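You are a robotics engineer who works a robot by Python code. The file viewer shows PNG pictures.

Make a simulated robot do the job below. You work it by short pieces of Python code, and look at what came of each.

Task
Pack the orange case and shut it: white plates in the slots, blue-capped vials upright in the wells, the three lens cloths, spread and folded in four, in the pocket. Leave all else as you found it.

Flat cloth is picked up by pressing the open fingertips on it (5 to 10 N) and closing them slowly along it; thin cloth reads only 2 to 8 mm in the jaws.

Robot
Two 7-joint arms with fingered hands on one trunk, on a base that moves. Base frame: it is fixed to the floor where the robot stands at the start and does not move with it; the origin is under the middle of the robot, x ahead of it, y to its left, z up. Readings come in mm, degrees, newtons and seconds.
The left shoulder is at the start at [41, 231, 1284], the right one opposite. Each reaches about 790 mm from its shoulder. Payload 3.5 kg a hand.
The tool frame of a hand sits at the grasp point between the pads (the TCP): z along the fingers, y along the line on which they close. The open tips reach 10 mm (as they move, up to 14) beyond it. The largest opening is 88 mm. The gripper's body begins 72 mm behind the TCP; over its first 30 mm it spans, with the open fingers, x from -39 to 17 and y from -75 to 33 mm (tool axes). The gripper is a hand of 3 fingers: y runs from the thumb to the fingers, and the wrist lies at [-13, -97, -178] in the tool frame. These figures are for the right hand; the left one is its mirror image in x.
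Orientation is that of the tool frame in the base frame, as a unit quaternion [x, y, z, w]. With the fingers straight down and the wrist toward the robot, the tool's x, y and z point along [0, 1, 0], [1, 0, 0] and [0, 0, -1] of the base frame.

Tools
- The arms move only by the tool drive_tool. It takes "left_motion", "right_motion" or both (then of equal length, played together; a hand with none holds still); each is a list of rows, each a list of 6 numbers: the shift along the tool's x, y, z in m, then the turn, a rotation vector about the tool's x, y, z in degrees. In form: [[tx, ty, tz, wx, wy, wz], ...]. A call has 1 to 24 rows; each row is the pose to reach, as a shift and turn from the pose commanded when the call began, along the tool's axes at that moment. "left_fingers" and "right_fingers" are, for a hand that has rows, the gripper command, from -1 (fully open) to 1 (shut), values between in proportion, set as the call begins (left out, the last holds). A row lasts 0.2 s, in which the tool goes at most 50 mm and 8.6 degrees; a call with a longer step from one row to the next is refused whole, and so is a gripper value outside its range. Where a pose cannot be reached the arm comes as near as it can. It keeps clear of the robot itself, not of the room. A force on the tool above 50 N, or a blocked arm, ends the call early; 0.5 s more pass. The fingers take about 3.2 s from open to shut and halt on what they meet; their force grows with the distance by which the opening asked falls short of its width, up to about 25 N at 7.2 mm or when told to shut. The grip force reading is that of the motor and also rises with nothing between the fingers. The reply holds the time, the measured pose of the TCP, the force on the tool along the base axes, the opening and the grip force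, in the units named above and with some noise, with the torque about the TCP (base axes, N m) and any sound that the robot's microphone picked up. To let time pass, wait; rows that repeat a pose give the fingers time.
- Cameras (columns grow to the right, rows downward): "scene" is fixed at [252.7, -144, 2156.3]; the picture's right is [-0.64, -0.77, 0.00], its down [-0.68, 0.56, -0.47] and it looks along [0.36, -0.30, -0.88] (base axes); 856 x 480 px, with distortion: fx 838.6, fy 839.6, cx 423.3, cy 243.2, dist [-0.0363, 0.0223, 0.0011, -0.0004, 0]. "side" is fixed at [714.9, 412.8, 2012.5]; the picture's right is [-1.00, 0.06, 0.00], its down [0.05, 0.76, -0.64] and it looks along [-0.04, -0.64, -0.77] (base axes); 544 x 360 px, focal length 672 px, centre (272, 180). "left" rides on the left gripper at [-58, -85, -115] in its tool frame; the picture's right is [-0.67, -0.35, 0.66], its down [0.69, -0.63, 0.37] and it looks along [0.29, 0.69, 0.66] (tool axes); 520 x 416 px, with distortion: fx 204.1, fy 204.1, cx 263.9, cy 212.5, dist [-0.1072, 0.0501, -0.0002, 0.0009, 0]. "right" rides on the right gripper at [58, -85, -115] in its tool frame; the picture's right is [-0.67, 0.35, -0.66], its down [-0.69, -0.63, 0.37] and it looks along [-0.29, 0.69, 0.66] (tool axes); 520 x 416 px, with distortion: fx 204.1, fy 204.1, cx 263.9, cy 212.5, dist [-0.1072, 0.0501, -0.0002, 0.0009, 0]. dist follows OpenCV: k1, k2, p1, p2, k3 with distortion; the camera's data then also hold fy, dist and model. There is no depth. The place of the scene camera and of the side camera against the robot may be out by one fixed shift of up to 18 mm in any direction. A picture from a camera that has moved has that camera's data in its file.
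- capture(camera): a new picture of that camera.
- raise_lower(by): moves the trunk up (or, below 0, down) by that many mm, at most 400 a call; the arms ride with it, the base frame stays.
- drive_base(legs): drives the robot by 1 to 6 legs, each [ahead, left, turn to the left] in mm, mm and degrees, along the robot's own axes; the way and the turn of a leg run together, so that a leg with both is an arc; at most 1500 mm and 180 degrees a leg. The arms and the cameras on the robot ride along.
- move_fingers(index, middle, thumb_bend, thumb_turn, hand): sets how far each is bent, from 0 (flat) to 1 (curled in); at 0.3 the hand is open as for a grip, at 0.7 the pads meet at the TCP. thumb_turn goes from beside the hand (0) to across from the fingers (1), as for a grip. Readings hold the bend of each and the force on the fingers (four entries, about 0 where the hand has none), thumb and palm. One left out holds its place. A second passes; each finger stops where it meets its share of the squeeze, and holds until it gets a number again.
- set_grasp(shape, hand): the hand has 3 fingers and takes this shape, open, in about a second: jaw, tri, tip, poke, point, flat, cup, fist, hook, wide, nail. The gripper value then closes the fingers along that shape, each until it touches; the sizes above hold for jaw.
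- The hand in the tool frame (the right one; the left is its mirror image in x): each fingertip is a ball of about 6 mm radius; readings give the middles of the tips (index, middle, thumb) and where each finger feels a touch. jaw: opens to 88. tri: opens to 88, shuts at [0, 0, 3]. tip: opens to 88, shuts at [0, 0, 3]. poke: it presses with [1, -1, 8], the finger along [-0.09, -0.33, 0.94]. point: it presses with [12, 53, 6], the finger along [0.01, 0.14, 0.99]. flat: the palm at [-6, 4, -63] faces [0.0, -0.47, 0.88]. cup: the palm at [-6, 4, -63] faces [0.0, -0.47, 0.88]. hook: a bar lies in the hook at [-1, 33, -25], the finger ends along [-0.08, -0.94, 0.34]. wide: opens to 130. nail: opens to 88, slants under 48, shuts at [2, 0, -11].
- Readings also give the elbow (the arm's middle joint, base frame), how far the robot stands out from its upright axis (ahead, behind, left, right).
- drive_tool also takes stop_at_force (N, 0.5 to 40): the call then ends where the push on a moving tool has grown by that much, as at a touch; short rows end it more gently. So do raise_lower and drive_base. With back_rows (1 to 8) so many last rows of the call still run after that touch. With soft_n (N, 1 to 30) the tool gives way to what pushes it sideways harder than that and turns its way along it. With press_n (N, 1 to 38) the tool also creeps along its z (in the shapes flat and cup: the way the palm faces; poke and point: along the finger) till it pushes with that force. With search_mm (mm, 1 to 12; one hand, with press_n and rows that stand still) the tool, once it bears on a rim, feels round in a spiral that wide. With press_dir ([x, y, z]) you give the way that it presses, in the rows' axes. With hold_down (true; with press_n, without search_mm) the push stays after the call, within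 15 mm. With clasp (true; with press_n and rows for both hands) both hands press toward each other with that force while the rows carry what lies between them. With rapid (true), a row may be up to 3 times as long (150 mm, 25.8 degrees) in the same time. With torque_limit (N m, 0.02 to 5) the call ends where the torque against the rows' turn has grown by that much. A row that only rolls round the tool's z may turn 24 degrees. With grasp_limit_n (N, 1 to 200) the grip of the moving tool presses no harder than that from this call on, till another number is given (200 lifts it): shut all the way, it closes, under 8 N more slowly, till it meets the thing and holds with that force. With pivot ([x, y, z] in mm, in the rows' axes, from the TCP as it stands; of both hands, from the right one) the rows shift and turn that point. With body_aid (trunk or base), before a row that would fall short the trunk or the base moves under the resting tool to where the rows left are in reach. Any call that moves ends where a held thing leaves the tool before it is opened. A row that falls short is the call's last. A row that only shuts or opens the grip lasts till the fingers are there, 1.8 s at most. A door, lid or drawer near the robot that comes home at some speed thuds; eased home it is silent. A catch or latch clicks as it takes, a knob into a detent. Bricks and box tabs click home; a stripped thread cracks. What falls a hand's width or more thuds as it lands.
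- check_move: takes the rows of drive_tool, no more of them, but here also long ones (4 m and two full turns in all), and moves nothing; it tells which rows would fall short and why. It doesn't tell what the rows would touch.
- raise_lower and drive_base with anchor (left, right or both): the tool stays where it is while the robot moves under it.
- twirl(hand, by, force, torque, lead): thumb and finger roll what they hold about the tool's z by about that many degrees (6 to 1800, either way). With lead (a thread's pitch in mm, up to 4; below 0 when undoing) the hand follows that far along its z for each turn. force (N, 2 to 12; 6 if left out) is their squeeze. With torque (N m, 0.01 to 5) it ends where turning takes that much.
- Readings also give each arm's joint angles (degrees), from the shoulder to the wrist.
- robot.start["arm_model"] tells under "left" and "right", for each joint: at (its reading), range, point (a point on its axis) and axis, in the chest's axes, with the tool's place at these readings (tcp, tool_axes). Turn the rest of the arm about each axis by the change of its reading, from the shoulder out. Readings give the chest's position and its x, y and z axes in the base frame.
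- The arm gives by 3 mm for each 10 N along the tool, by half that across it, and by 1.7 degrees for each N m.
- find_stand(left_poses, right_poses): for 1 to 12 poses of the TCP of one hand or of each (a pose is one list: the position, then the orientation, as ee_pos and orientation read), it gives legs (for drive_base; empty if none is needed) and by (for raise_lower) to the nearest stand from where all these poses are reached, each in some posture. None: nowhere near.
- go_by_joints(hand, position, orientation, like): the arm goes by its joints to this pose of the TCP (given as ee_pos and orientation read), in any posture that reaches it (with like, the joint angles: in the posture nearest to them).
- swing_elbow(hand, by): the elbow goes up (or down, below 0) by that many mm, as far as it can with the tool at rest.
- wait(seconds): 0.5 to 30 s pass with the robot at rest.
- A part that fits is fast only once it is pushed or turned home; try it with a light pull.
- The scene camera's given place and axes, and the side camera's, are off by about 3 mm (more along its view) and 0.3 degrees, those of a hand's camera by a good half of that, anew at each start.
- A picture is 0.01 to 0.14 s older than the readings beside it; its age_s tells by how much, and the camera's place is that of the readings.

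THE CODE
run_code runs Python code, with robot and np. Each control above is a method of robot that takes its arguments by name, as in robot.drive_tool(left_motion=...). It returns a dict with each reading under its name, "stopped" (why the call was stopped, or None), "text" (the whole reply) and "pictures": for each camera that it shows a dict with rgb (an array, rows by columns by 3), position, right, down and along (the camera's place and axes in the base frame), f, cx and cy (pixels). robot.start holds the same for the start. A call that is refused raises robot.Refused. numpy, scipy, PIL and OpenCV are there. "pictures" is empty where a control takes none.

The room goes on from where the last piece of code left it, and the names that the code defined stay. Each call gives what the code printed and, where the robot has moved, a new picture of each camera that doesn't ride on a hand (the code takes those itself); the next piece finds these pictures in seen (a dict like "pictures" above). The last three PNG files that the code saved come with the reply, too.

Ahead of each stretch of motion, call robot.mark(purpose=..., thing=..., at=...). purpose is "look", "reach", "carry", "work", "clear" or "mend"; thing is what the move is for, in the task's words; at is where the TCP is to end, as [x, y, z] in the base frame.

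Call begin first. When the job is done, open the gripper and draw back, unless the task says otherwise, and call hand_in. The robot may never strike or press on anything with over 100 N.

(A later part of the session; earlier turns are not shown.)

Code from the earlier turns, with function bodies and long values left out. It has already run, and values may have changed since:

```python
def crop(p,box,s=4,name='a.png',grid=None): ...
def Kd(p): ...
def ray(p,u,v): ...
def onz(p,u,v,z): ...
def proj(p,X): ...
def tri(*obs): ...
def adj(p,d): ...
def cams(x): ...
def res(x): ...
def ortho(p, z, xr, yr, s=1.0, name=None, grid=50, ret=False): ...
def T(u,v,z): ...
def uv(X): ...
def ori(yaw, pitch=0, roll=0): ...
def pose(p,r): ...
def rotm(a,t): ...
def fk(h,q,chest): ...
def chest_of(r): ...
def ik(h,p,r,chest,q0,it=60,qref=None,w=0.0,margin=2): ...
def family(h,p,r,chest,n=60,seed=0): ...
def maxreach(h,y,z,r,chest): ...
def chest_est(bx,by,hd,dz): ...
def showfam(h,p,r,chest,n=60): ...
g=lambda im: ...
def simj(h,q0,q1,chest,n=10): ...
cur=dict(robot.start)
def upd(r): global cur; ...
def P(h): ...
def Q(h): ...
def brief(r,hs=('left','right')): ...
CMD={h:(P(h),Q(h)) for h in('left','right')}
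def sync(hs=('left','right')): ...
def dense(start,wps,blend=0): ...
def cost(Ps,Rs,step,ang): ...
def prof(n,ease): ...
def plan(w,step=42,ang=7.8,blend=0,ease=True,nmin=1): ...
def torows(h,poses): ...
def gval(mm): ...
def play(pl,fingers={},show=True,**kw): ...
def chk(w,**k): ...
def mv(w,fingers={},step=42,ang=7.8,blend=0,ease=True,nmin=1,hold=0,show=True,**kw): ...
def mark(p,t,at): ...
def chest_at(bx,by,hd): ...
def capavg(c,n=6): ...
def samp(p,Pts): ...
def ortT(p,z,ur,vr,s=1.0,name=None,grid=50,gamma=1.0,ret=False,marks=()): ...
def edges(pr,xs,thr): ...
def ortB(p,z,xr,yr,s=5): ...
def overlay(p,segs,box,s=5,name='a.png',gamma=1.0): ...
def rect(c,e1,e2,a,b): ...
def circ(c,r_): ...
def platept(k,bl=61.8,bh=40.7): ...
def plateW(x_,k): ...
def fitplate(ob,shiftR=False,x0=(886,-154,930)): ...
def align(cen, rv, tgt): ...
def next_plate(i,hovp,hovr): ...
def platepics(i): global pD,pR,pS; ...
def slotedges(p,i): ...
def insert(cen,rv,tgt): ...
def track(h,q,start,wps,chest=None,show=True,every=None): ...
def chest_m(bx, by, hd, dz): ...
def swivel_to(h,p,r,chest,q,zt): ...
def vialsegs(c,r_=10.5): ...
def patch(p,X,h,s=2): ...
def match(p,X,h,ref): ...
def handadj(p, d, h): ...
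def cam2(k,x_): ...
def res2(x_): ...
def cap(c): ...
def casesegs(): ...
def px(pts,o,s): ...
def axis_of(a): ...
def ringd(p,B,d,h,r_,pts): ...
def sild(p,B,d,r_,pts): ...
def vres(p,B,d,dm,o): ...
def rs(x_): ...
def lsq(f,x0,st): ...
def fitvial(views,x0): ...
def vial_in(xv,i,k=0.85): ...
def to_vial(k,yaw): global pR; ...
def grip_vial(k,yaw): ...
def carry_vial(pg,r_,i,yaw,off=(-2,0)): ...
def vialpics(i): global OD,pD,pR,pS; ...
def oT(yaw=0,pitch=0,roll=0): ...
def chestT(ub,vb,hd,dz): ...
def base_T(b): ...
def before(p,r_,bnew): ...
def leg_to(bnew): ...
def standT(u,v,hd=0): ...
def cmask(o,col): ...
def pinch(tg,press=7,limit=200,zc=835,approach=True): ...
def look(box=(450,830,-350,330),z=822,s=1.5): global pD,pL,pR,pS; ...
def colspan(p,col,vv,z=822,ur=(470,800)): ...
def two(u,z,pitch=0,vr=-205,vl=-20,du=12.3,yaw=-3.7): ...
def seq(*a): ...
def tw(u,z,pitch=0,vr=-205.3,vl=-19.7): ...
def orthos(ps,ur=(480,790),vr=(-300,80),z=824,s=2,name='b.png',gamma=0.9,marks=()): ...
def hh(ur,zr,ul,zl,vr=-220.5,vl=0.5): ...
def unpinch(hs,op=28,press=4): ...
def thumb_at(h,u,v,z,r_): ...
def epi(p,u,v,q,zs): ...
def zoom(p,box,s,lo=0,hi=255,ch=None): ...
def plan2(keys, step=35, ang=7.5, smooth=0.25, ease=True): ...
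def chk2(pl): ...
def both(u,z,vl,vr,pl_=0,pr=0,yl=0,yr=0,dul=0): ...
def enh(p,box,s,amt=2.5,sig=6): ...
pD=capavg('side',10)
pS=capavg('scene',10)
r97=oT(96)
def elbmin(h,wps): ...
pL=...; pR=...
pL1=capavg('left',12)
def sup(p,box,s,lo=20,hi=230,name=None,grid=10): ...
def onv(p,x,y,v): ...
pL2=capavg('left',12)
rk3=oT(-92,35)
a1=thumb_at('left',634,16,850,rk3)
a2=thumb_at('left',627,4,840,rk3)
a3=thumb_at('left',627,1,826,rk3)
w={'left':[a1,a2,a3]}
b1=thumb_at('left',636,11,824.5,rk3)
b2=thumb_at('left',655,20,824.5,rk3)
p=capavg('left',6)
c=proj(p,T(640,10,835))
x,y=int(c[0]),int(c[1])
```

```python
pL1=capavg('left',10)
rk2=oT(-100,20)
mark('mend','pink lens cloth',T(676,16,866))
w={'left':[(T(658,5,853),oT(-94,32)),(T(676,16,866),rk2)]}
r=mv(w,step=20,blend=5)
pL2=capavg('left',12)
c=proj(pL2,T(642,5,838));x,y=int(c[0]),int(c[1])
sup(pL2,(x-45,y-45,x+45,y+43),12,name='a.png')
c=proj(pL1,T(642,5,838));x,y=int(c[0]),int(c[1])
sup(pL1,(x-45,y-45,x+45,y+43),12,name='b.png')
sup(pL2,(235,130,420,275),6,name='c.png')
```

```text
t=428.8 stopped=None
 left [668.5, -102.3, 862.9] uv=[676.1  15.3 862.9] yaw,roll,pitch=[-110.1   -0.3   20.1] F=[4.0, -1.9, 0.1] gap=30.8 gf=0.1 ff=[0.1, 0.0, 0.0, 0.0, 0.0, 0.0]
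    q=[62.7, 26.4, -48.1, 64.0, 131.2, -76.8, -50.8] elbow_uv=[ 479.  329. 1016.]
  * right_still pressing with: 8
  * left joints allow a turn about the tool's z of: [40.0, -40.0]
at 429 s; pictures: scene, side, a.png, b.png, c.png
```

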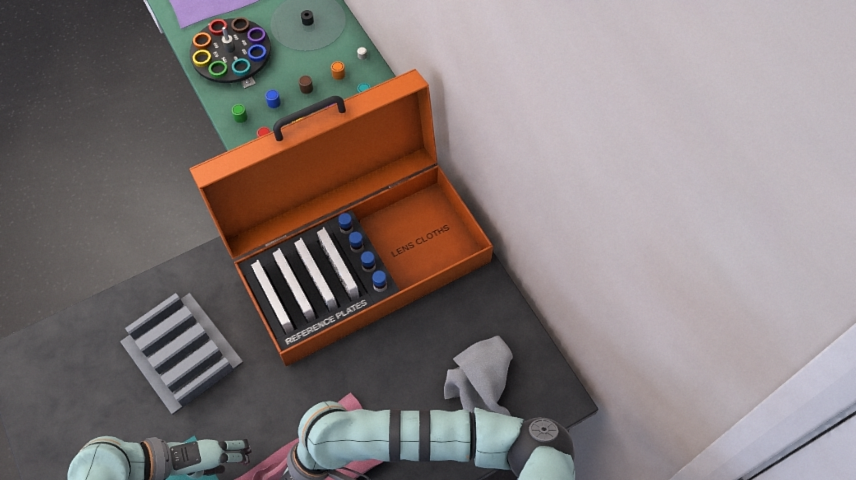

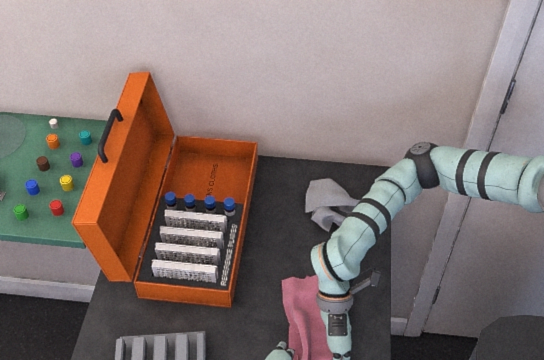

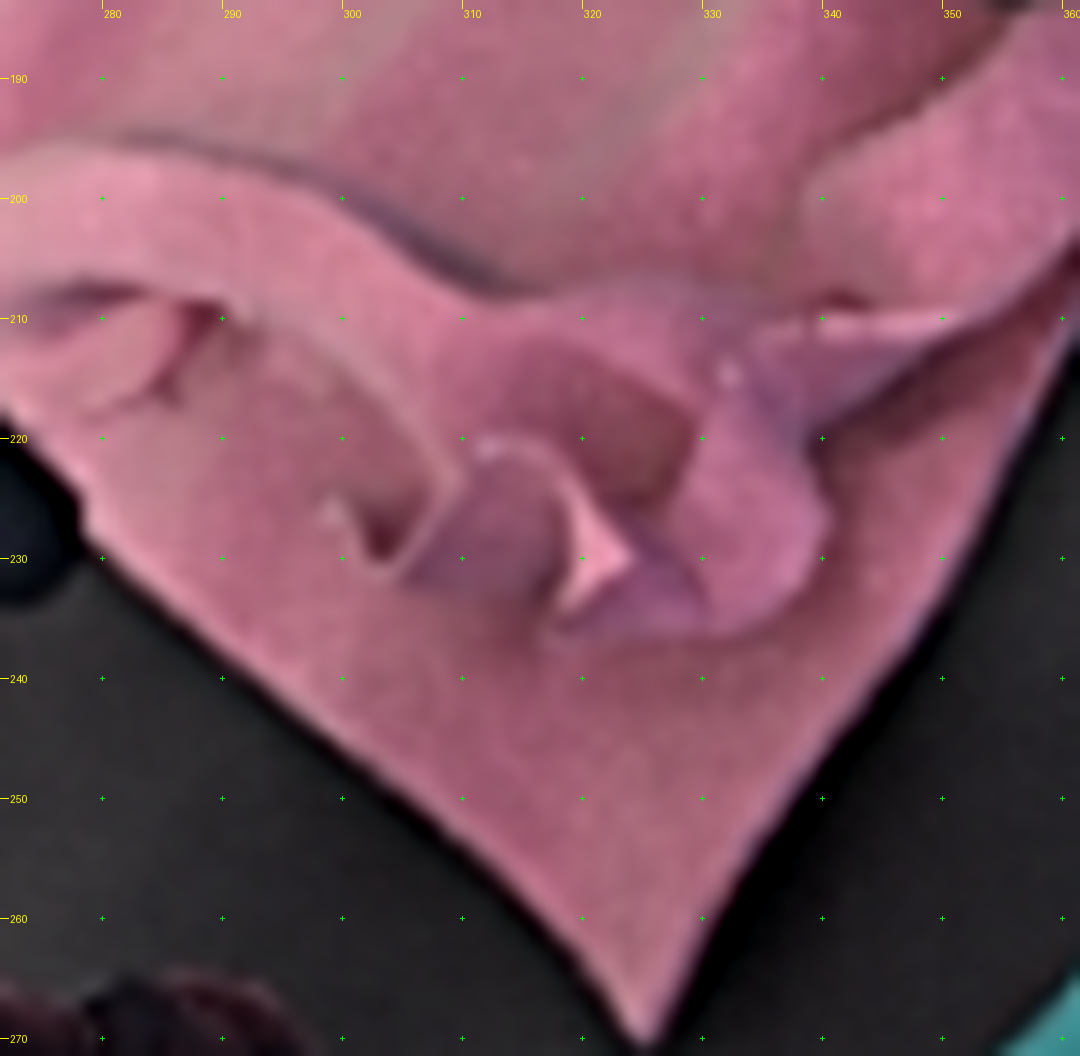

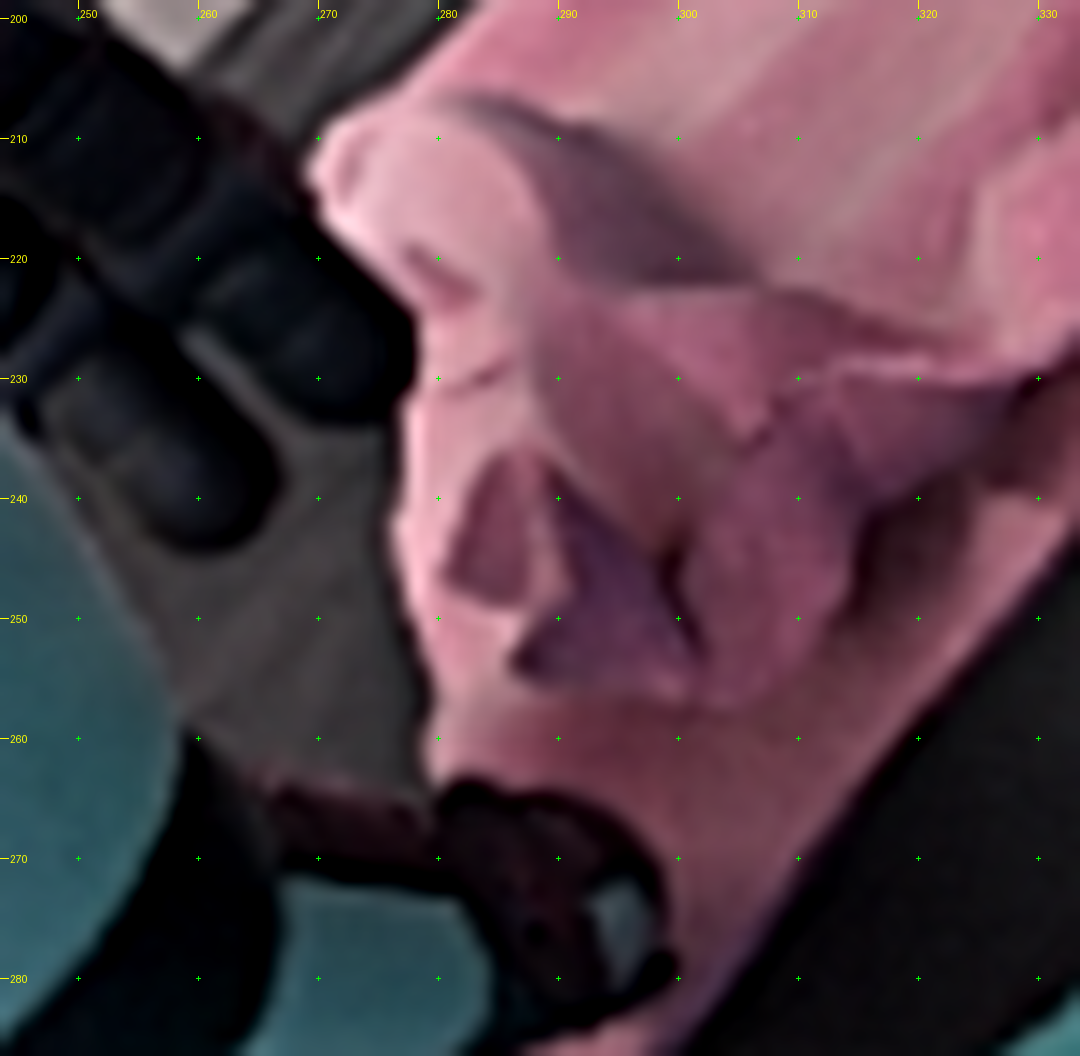

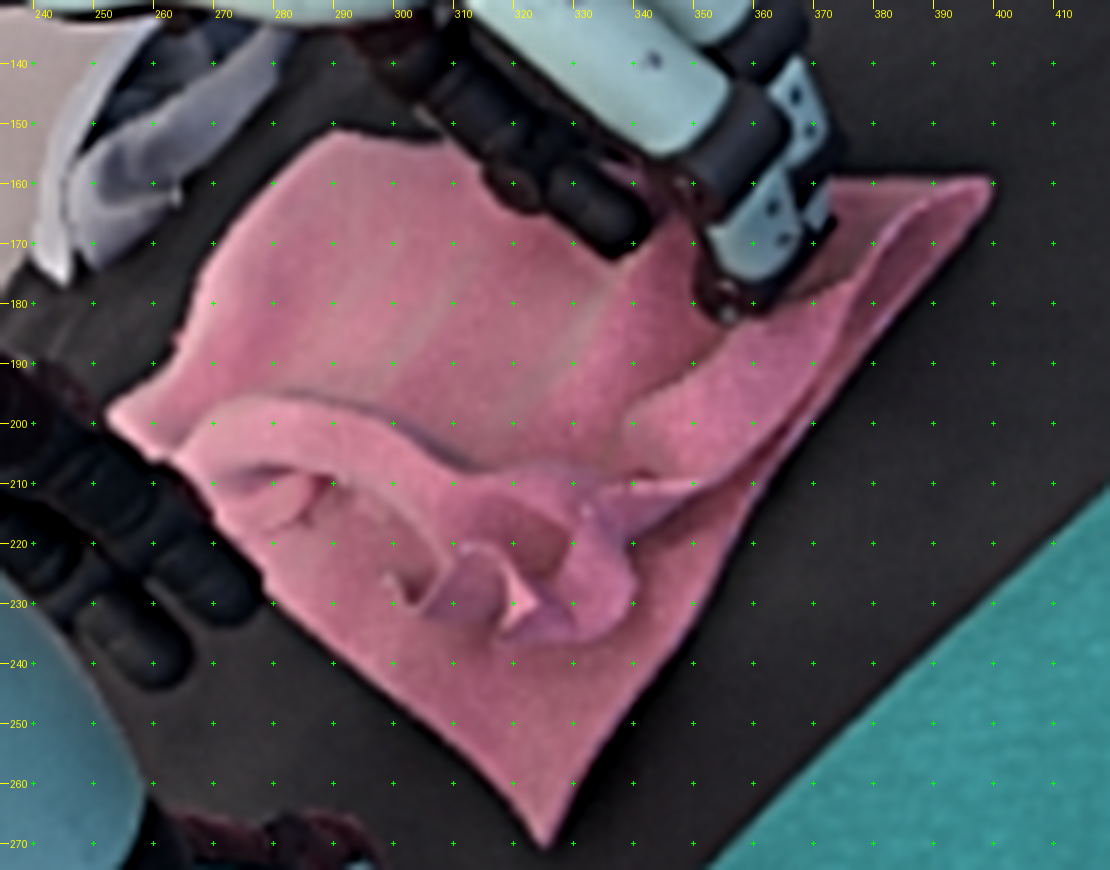

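```python
for n,a,b in [('tip',(286,254),(317,237)),('tip2',(290,249),(324,230)),('top',(289,236),(312,220)),('low',(302,254),(330,235)),('hem1',(281,247),(303,232)),('hem2',(280,245),(299,226)),('bulge',(314,246),(340,227)),('neck',(315,241),(338,220)),('e7',(330,229),(352,210)),('ridge',(306,222),(312,208))]:
    X,e=tri((pL1,*a),(pL2,*b));print(n,uv(X),e)
print(uv(onz(pL2,325,271,824)),uv(onz(pL2,399,160,826)),uv(onz(pL2,253,199,825)),uv(onz(pL2,290,151,825)))
orthos([pL2],(540,730),(-250,60),826,4)
```

```text
tip [647.3   9.8 836.8] [0.2, 0.2]
tip2 [639.9  16.  840.5] [0.9, 0.9]
top [639.8  -6.4 839.9] [0.6, 0.6]
low [639.3  10.5 828.9] [0.1, 0.1]
hem1 [652.9 -10.9 836. ] [0.1, 0.1]
hem2 [652.9 -18.3 836.8] [2.1, 2.1]
bulge [629.1  11.5 827.7] [0.0, 0.0]
neck [626.2   5.6 828.2] [1.1, 1.1]
e7 [612.8  10.4 828.9] [0.4, 0.4]
ridge [629.3 -44.4 825. ] [0.5, 0.5]
[662.4  28.2 824. ] [557.5   9.3 826. ] [ 679.9 -218.3  825. ] [ 566.6 -233.7  825. ]
at 429 s; pictures: b.png
```

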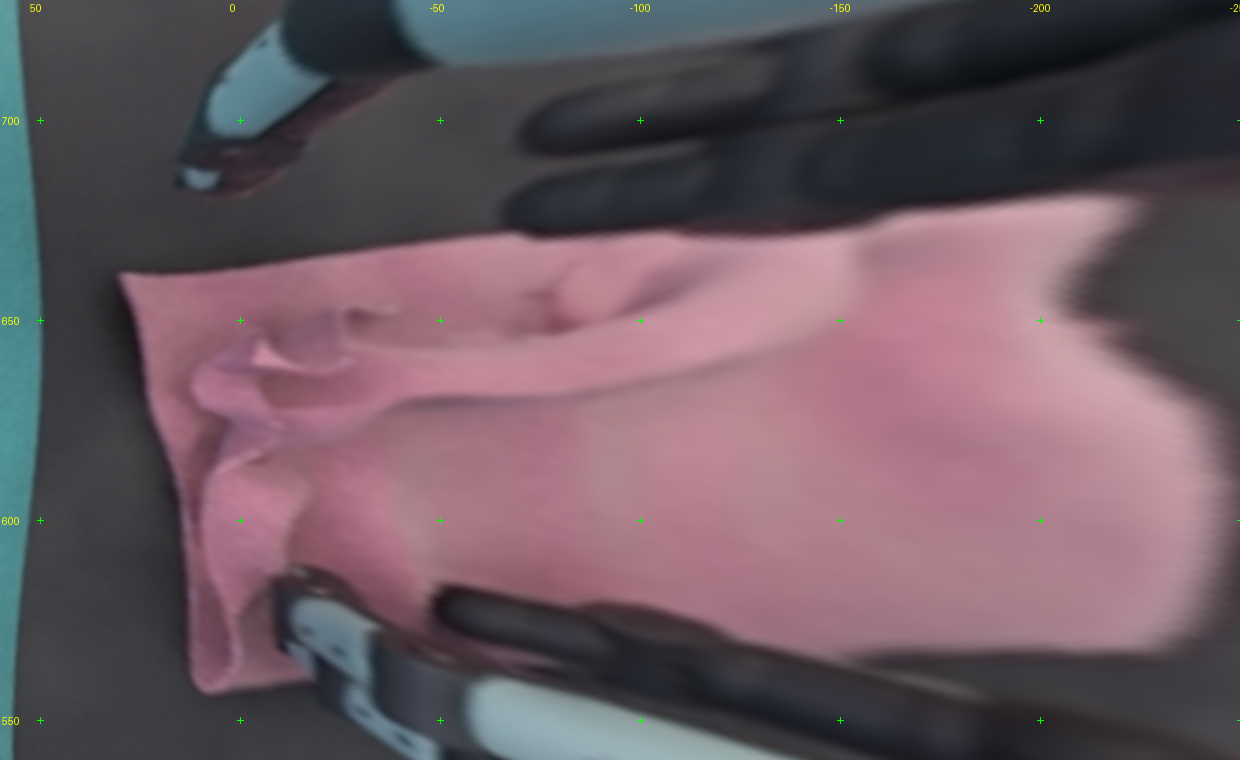

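```python
rk4=oT(-113,28)
zt=rk4.apply([0,0,1]);pg=T(642,7,840.5)-3*zt
w={'left':[(pg-18*zt+[0,0,4],rk4),(pg,rk4)]};print(chk(w,blend=5),uv(pg))
mark('mend','pink lens cloth',pg)
r=mv(w,{'left':gval(22)},step=14,blend=5)
p=capavg('left',8);c=proj(p,T(642,8,837));x,y=int(c[0]),int(c[1])
sup(p,(x-50,y-55,x+60,y+45),10,name='b.png')
```

```text
every row is in reach [642.6   8.3 843.1]
t=430.2 stopped=None
 left [634.5, -104.4, 839.7] uv=[643.    7.4 839.7] yaw,roll,pitch=[-122.8   -0.3   28. ] F=[2.8, -1.4, 0.0] gap=20.4 gf=0.0 ff=[0.0, 0.0, 0.0, 0.0, 0.0, 0.0]
    q=[60.6, 20.3, -45.3, 53.7, 143.3, -91.9, -62.0] elbow_uv=[473. 302. 998.]
  * right_still pressing with: 8
  * left joints allow a turn about the tool's z of: [30.0, -60.0]
at 430 s; pictures: scene, side, b.png
```

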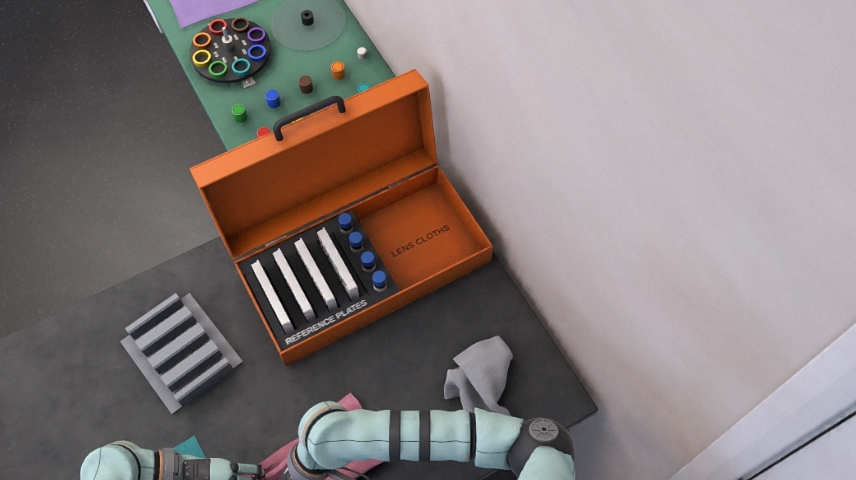

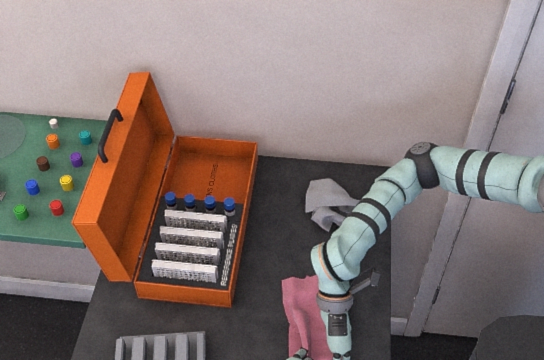

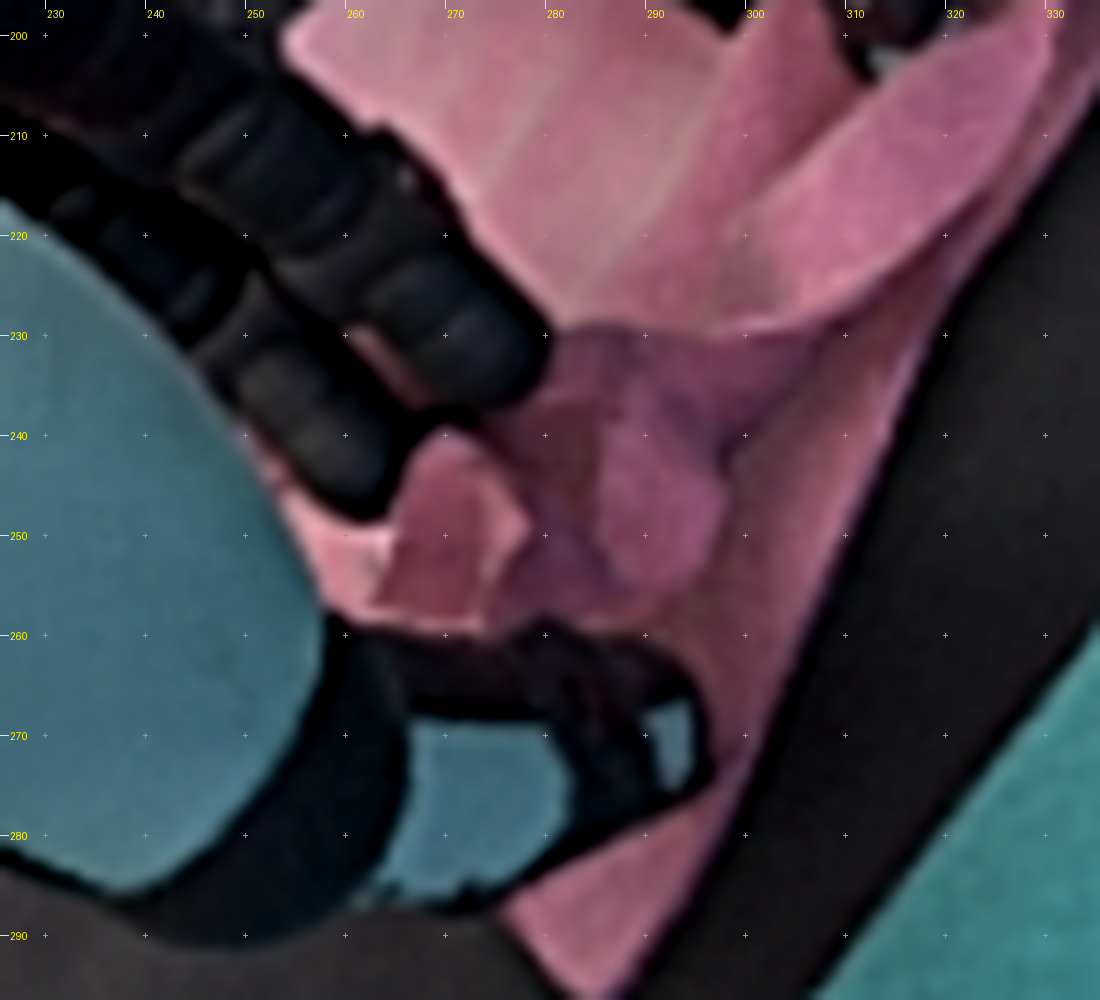

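```python
sync(['left'])
mark('mend','pink lens cloth',P('left'))
r=play({'left':[CMD['left']]*5},{'left':1.0},grasp_limit_n=15)
print(r['left_fingertips'])
if r['left_grip_force']>10:
    mark('mend','pink lens cloth',T(664,20,850))
    r=mv({'left':[(T(650,12,850),rk4),(T(664,20,850),rk4)]},step=9,blend=5)
p=capavg('left',8);c=proj(p,T(642,8,837));x,y=int(c[0]),int(c[1])
sup(p,(x-70,y-85,x+90,y+45),8,name='b.png')
```

```text
t=432.6 stopped=None
 left [634.3, -104.9, 840.3] uv=[642.9   6.8 840.3] yaw,roll,pitch=[-122.8   -0.3   28. ] F=[2.6, -2.3, -0.7] gap=0.0 gf=14.8 ff=[0.0, 0.0, 0.0, 0.0, 0.1, 0.1]
    q=[60.6, 20.3, -45.4, 53.9, 143.1, -91.7, -61.9] elbow_uv=[473. 303. 998.]
  * left_mean force: [2.78, -1.59, -0.23]
  * right_mean force: [-0.58, 1.11, 7.36]
  * right_still pressing with: 8
  * left joints allow a turn about the tool's z of: [30.0, -60.0]
[[-6.2, 1.5, 2.6], [8.5, 4.3, 4.7], [0.5, 0.6, 1.9]]
t=433.9 stopped=None
 left [657.7, -96.3, 850.1] uv=[664.4  19.4 850.1] yaw,roll,pitch=[-123.3    0.1   28.2] F=[0.4, -0.2, 1.5] gap=0.0 gf=15.5 ff=[0.0, 0.1, 0.1, 0.0, 0.0, 0.0]
    q=[64.3, 19.1, -44.0, 45.5, 146.8, -97.7, -63.4] elbow_uv=[ 484.  290. 1013.]
  * right_still pressing with: 8
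  * left joints allow a turn about the tool's z of: [20.0, -70.0]
at 434 s; pictures: scene, side, b.png
```

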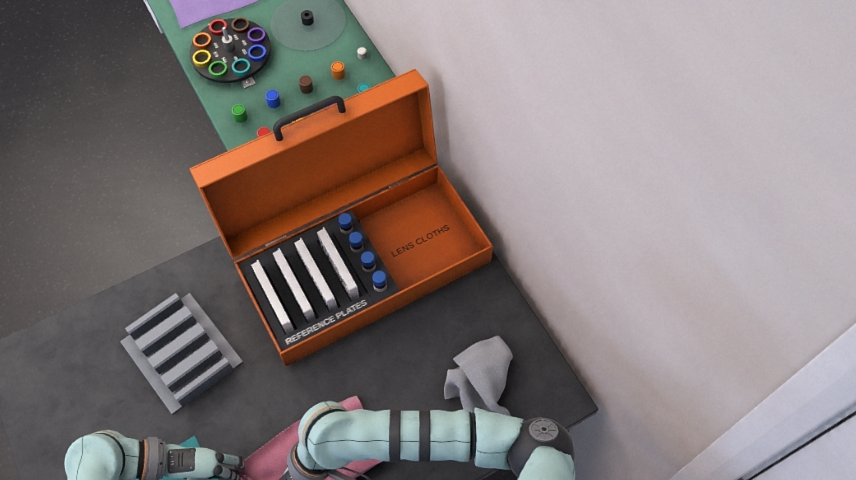

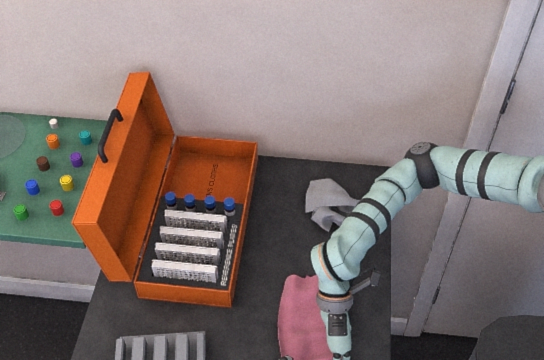

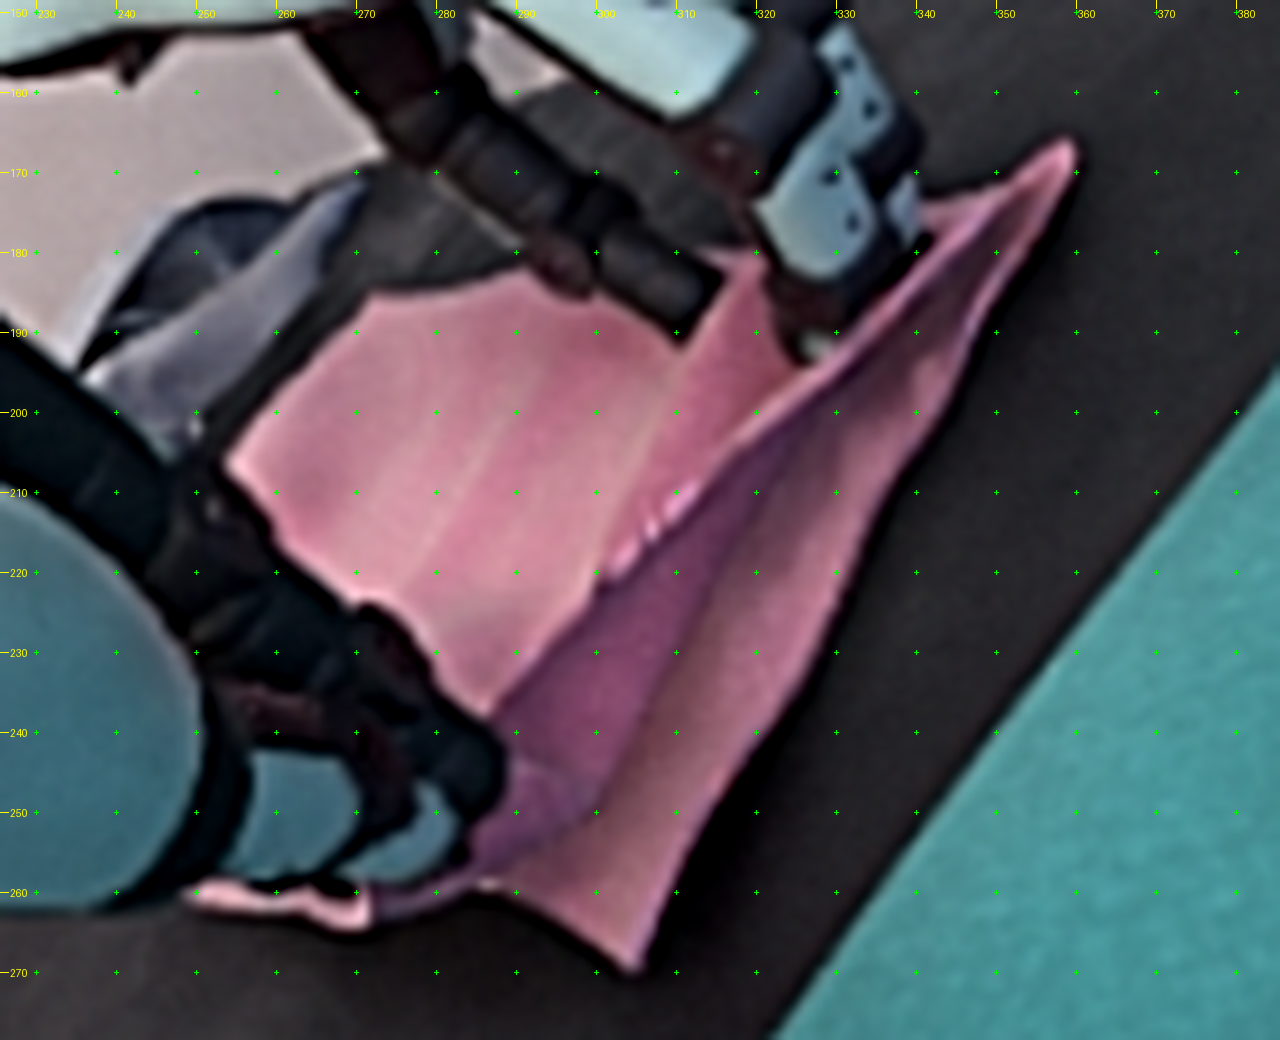

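```python
look()
orthos([pL,pR,pS,pD],(520,760),(-270,80),826,2.2)
```

```text
at 434 s; pictures: a.png, b.png
```

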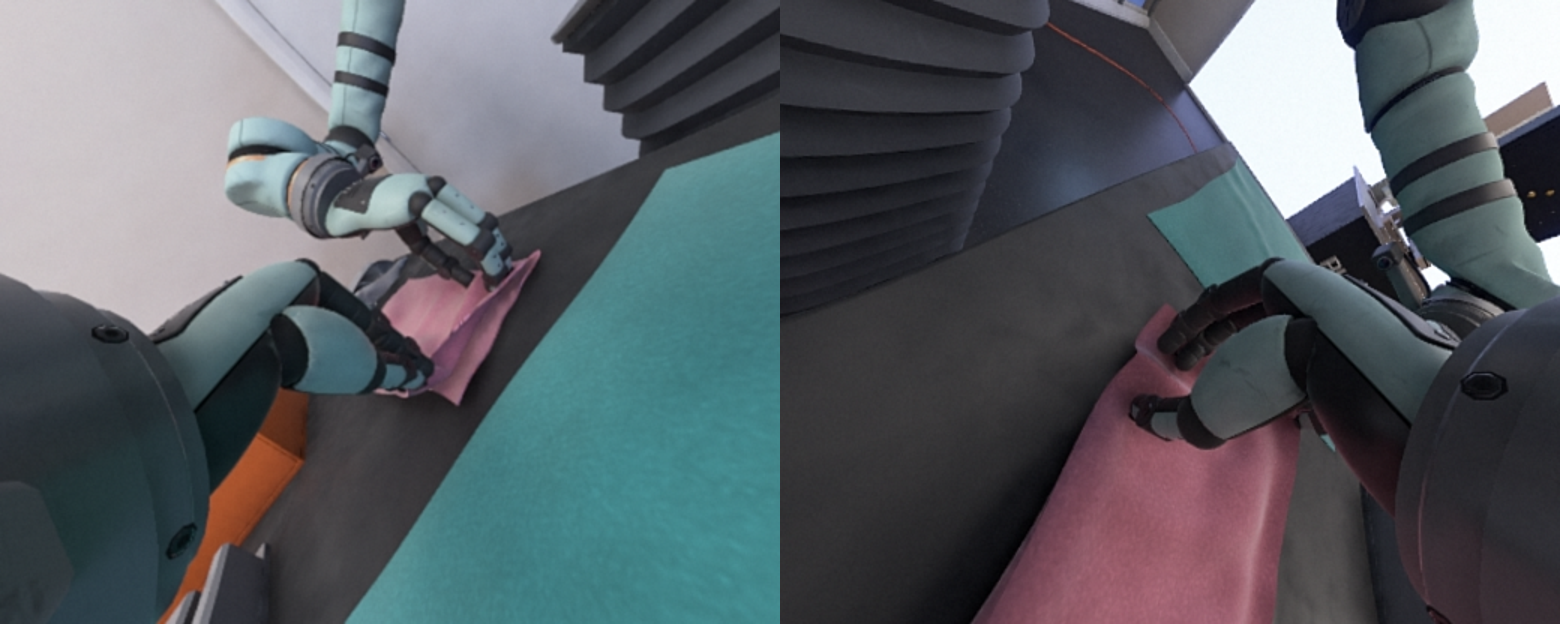

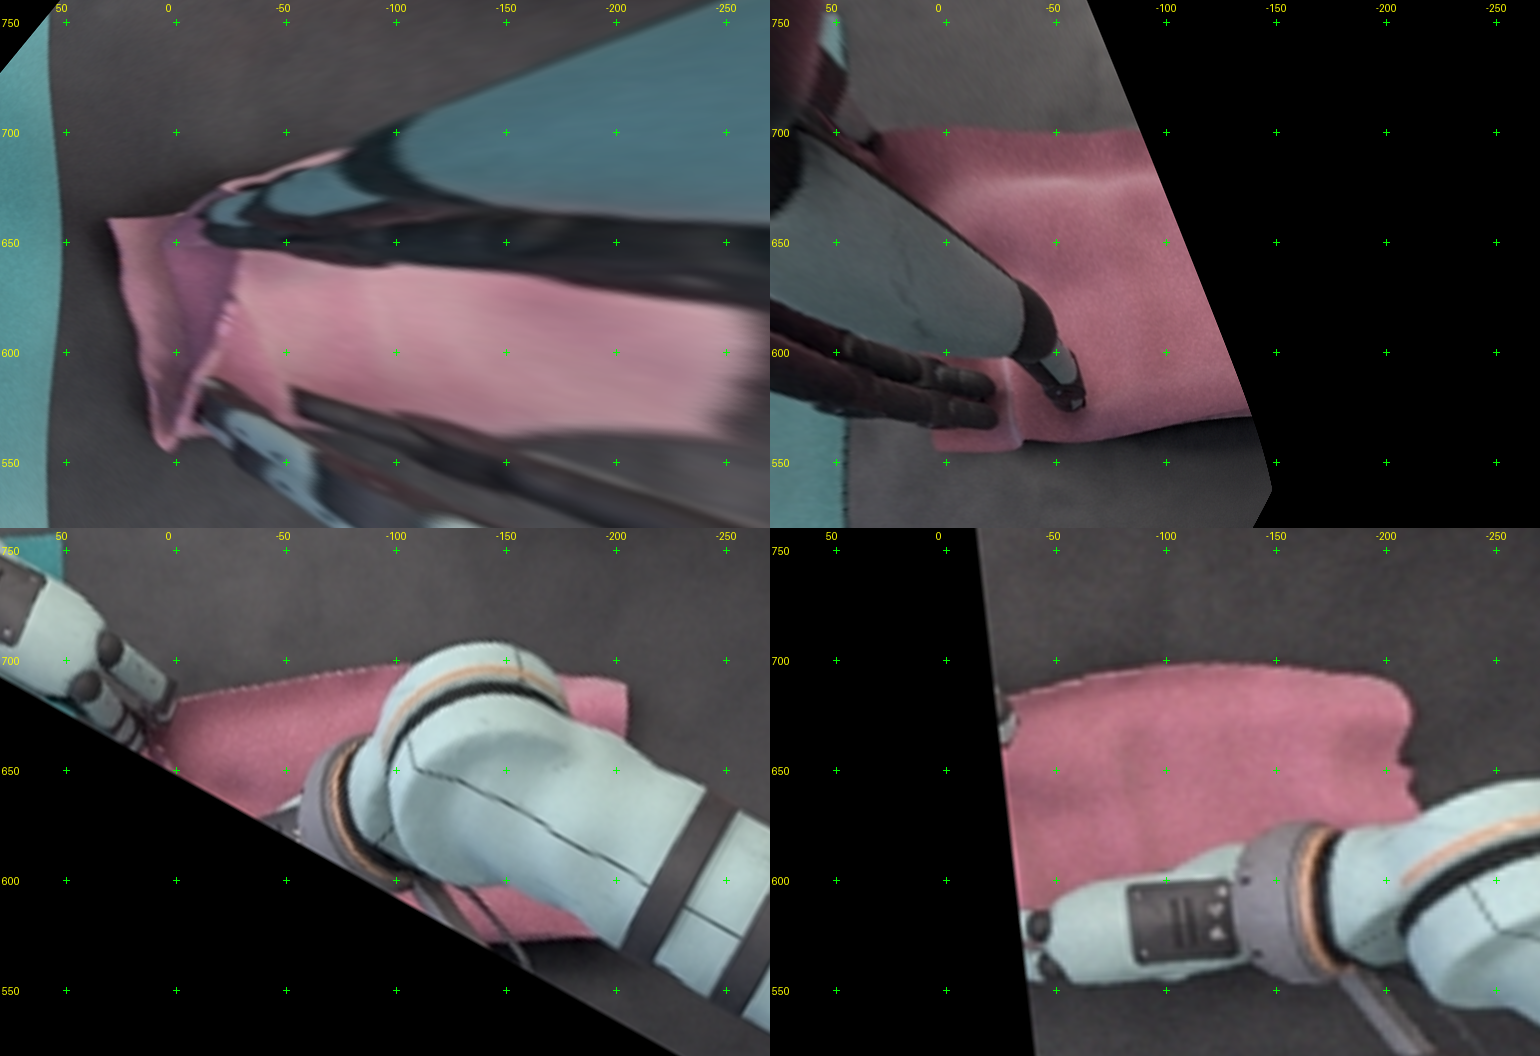

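```python
mark('mend','pink lens cloth',T(665,21,843))
r=mv({'left':[(T(665,21,843),rk4)]},step=9,show=False)
mark('clear','pink lens cloth',T(680,42,852))
r=play({'left':[CMD['left']]*5},{'left':gval(26)})
r=mv({'left':[(T(674,36,845),rk4),(T(684,48,856),oT(-108,26))]},step=12,blend=5)
p=capavg('left',8);c=proj(p,T(642,8,837));x,y=int(c[0]),int(c[1])
sup(p,(x-70,y-75,x+90,y+55),8,name='b.png')
```

```text
t=436.4 stopped=None
 left [658.5, -94.8, 843.4] uv=[665.   21.  843.4] yaw,roll,pitch=[-123.3    0.    28. ] F=[1.3, -1.6, 0.5] gap=26.0 gf=0.1 ff=[0.1, 0.0, 0.0, 0.0, 0.0, 0.0]
    q=[64.1, 18.5, -43.8, 44.0, 146.6, -98.1, -64.5] elbow_uv=[ 483.  288. 1012.]
  * left_mean force: [1.35, -1.64, 0.54]
  * right_mean force: [-0.63, 1.08, 7.36]
  * right_still pressing with: 8
  * left joints allow a turn about the tool's z of: [10.0, -70.0]
t=437.5 stopped=None
 left [681.9, -71.5, 856.4] uv=[684.   48.  856.4] yaw,roll,pitch=[-118.3    0.3   26.2] F=[1.7, -1.9, -1.8] gap=26.0 gf=0.1 ff=[0.1, 0.1, 0.1, 0.0, 0.0, 0.0]
    q=[62.4, 21.9, -38.5, 48.4, 141.3, -97.2, -59.9] elbow_uv=[ 481.  309. 1011.]
  * right_still pressing with: 8
  * left joints allow a turn about the tool's z of: [20.0, -210.0]
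at 438 s; pictures: scene, side, b.png
```

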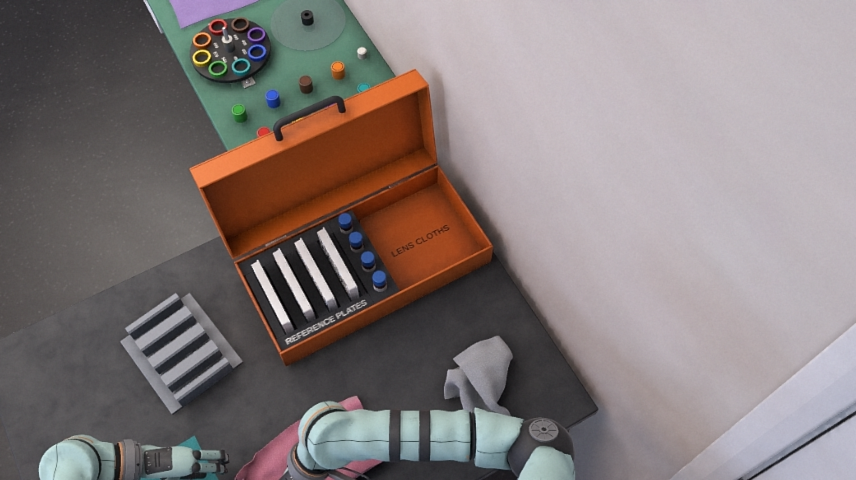

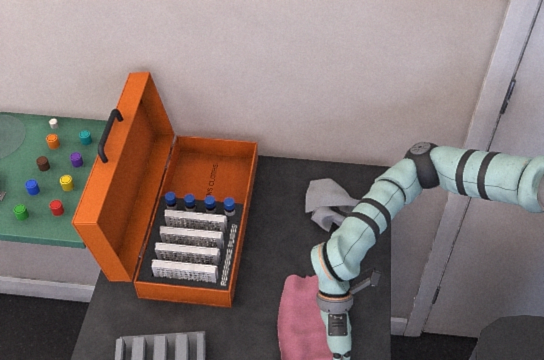

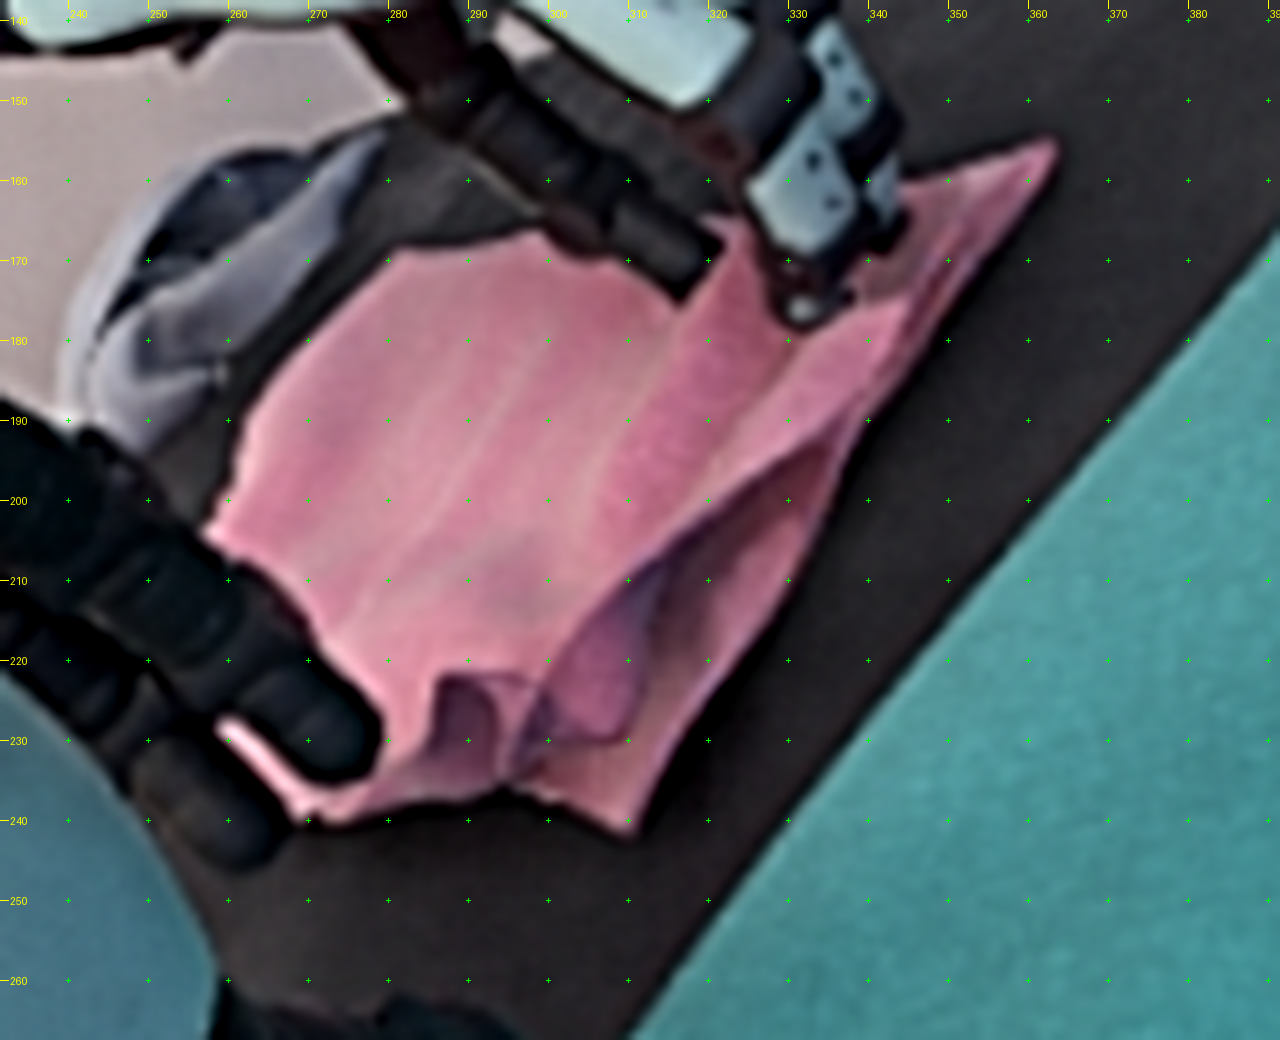

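```python
sync(['right'])
mark('reach','pink lens cloth',T(630,-102,880))
w={'right':[(T(580,-40,858),r97),(T(630,-102,885),r97)],'left':[(T(700,52,880),oT(-96,15)),(T(735,55,900),oT(-78,0))]}
print(chk(w,blend=10),elbmin('right',w['right']))
r=mv(w,{'right':gval(34)},step=30,blend=10)
look()
orthos([pL,pR,pS,pD],(520,760),(-270,80),826,2.2)
```

```text
every row is in reach -390.3
t=439.4 stopped=None
 right [602.4, -210.3, 882.6] uv=[ 629.8 -102.5  882.6] yaw,roll,pitch=[86.1 -0.1 -0.2] F=[-0.8, 2.2, -0.2] gap=34.8 gf=0.0 ff=[0.1, 0.1, 0.0, 0.1, 0.0, 0.0]
    q=[58.4, 52.7, -50.2, 95.2, 122.4, -80.9, -29.4] elbow_uv=[ 439. -393. 1060.]
 left [733.3, -74.7, 901.0] uv=[735.1  53.8 901. ] yaw,roll,pitch=[-88.2   0.2   0.3] F=[2.1, -1.7, -2.5] gap=26.0 gf=0.1 ff=[0.0, 0.1, 0.0, 0.0, 0.1, 0.0]
    q=[72.5, 30.9, -52.2, 67.6, 109.5, -75.1, -16.8] elbow_uv=[ 501.  335. 1069.]
  * left joints allow a turn about the tool's z of: [40.0, -140.0]
  * right joints allow a turn about the tool's z of: [130.0, -210.0]
at 439 s; pictures: scene, side, a.png, b.png
```

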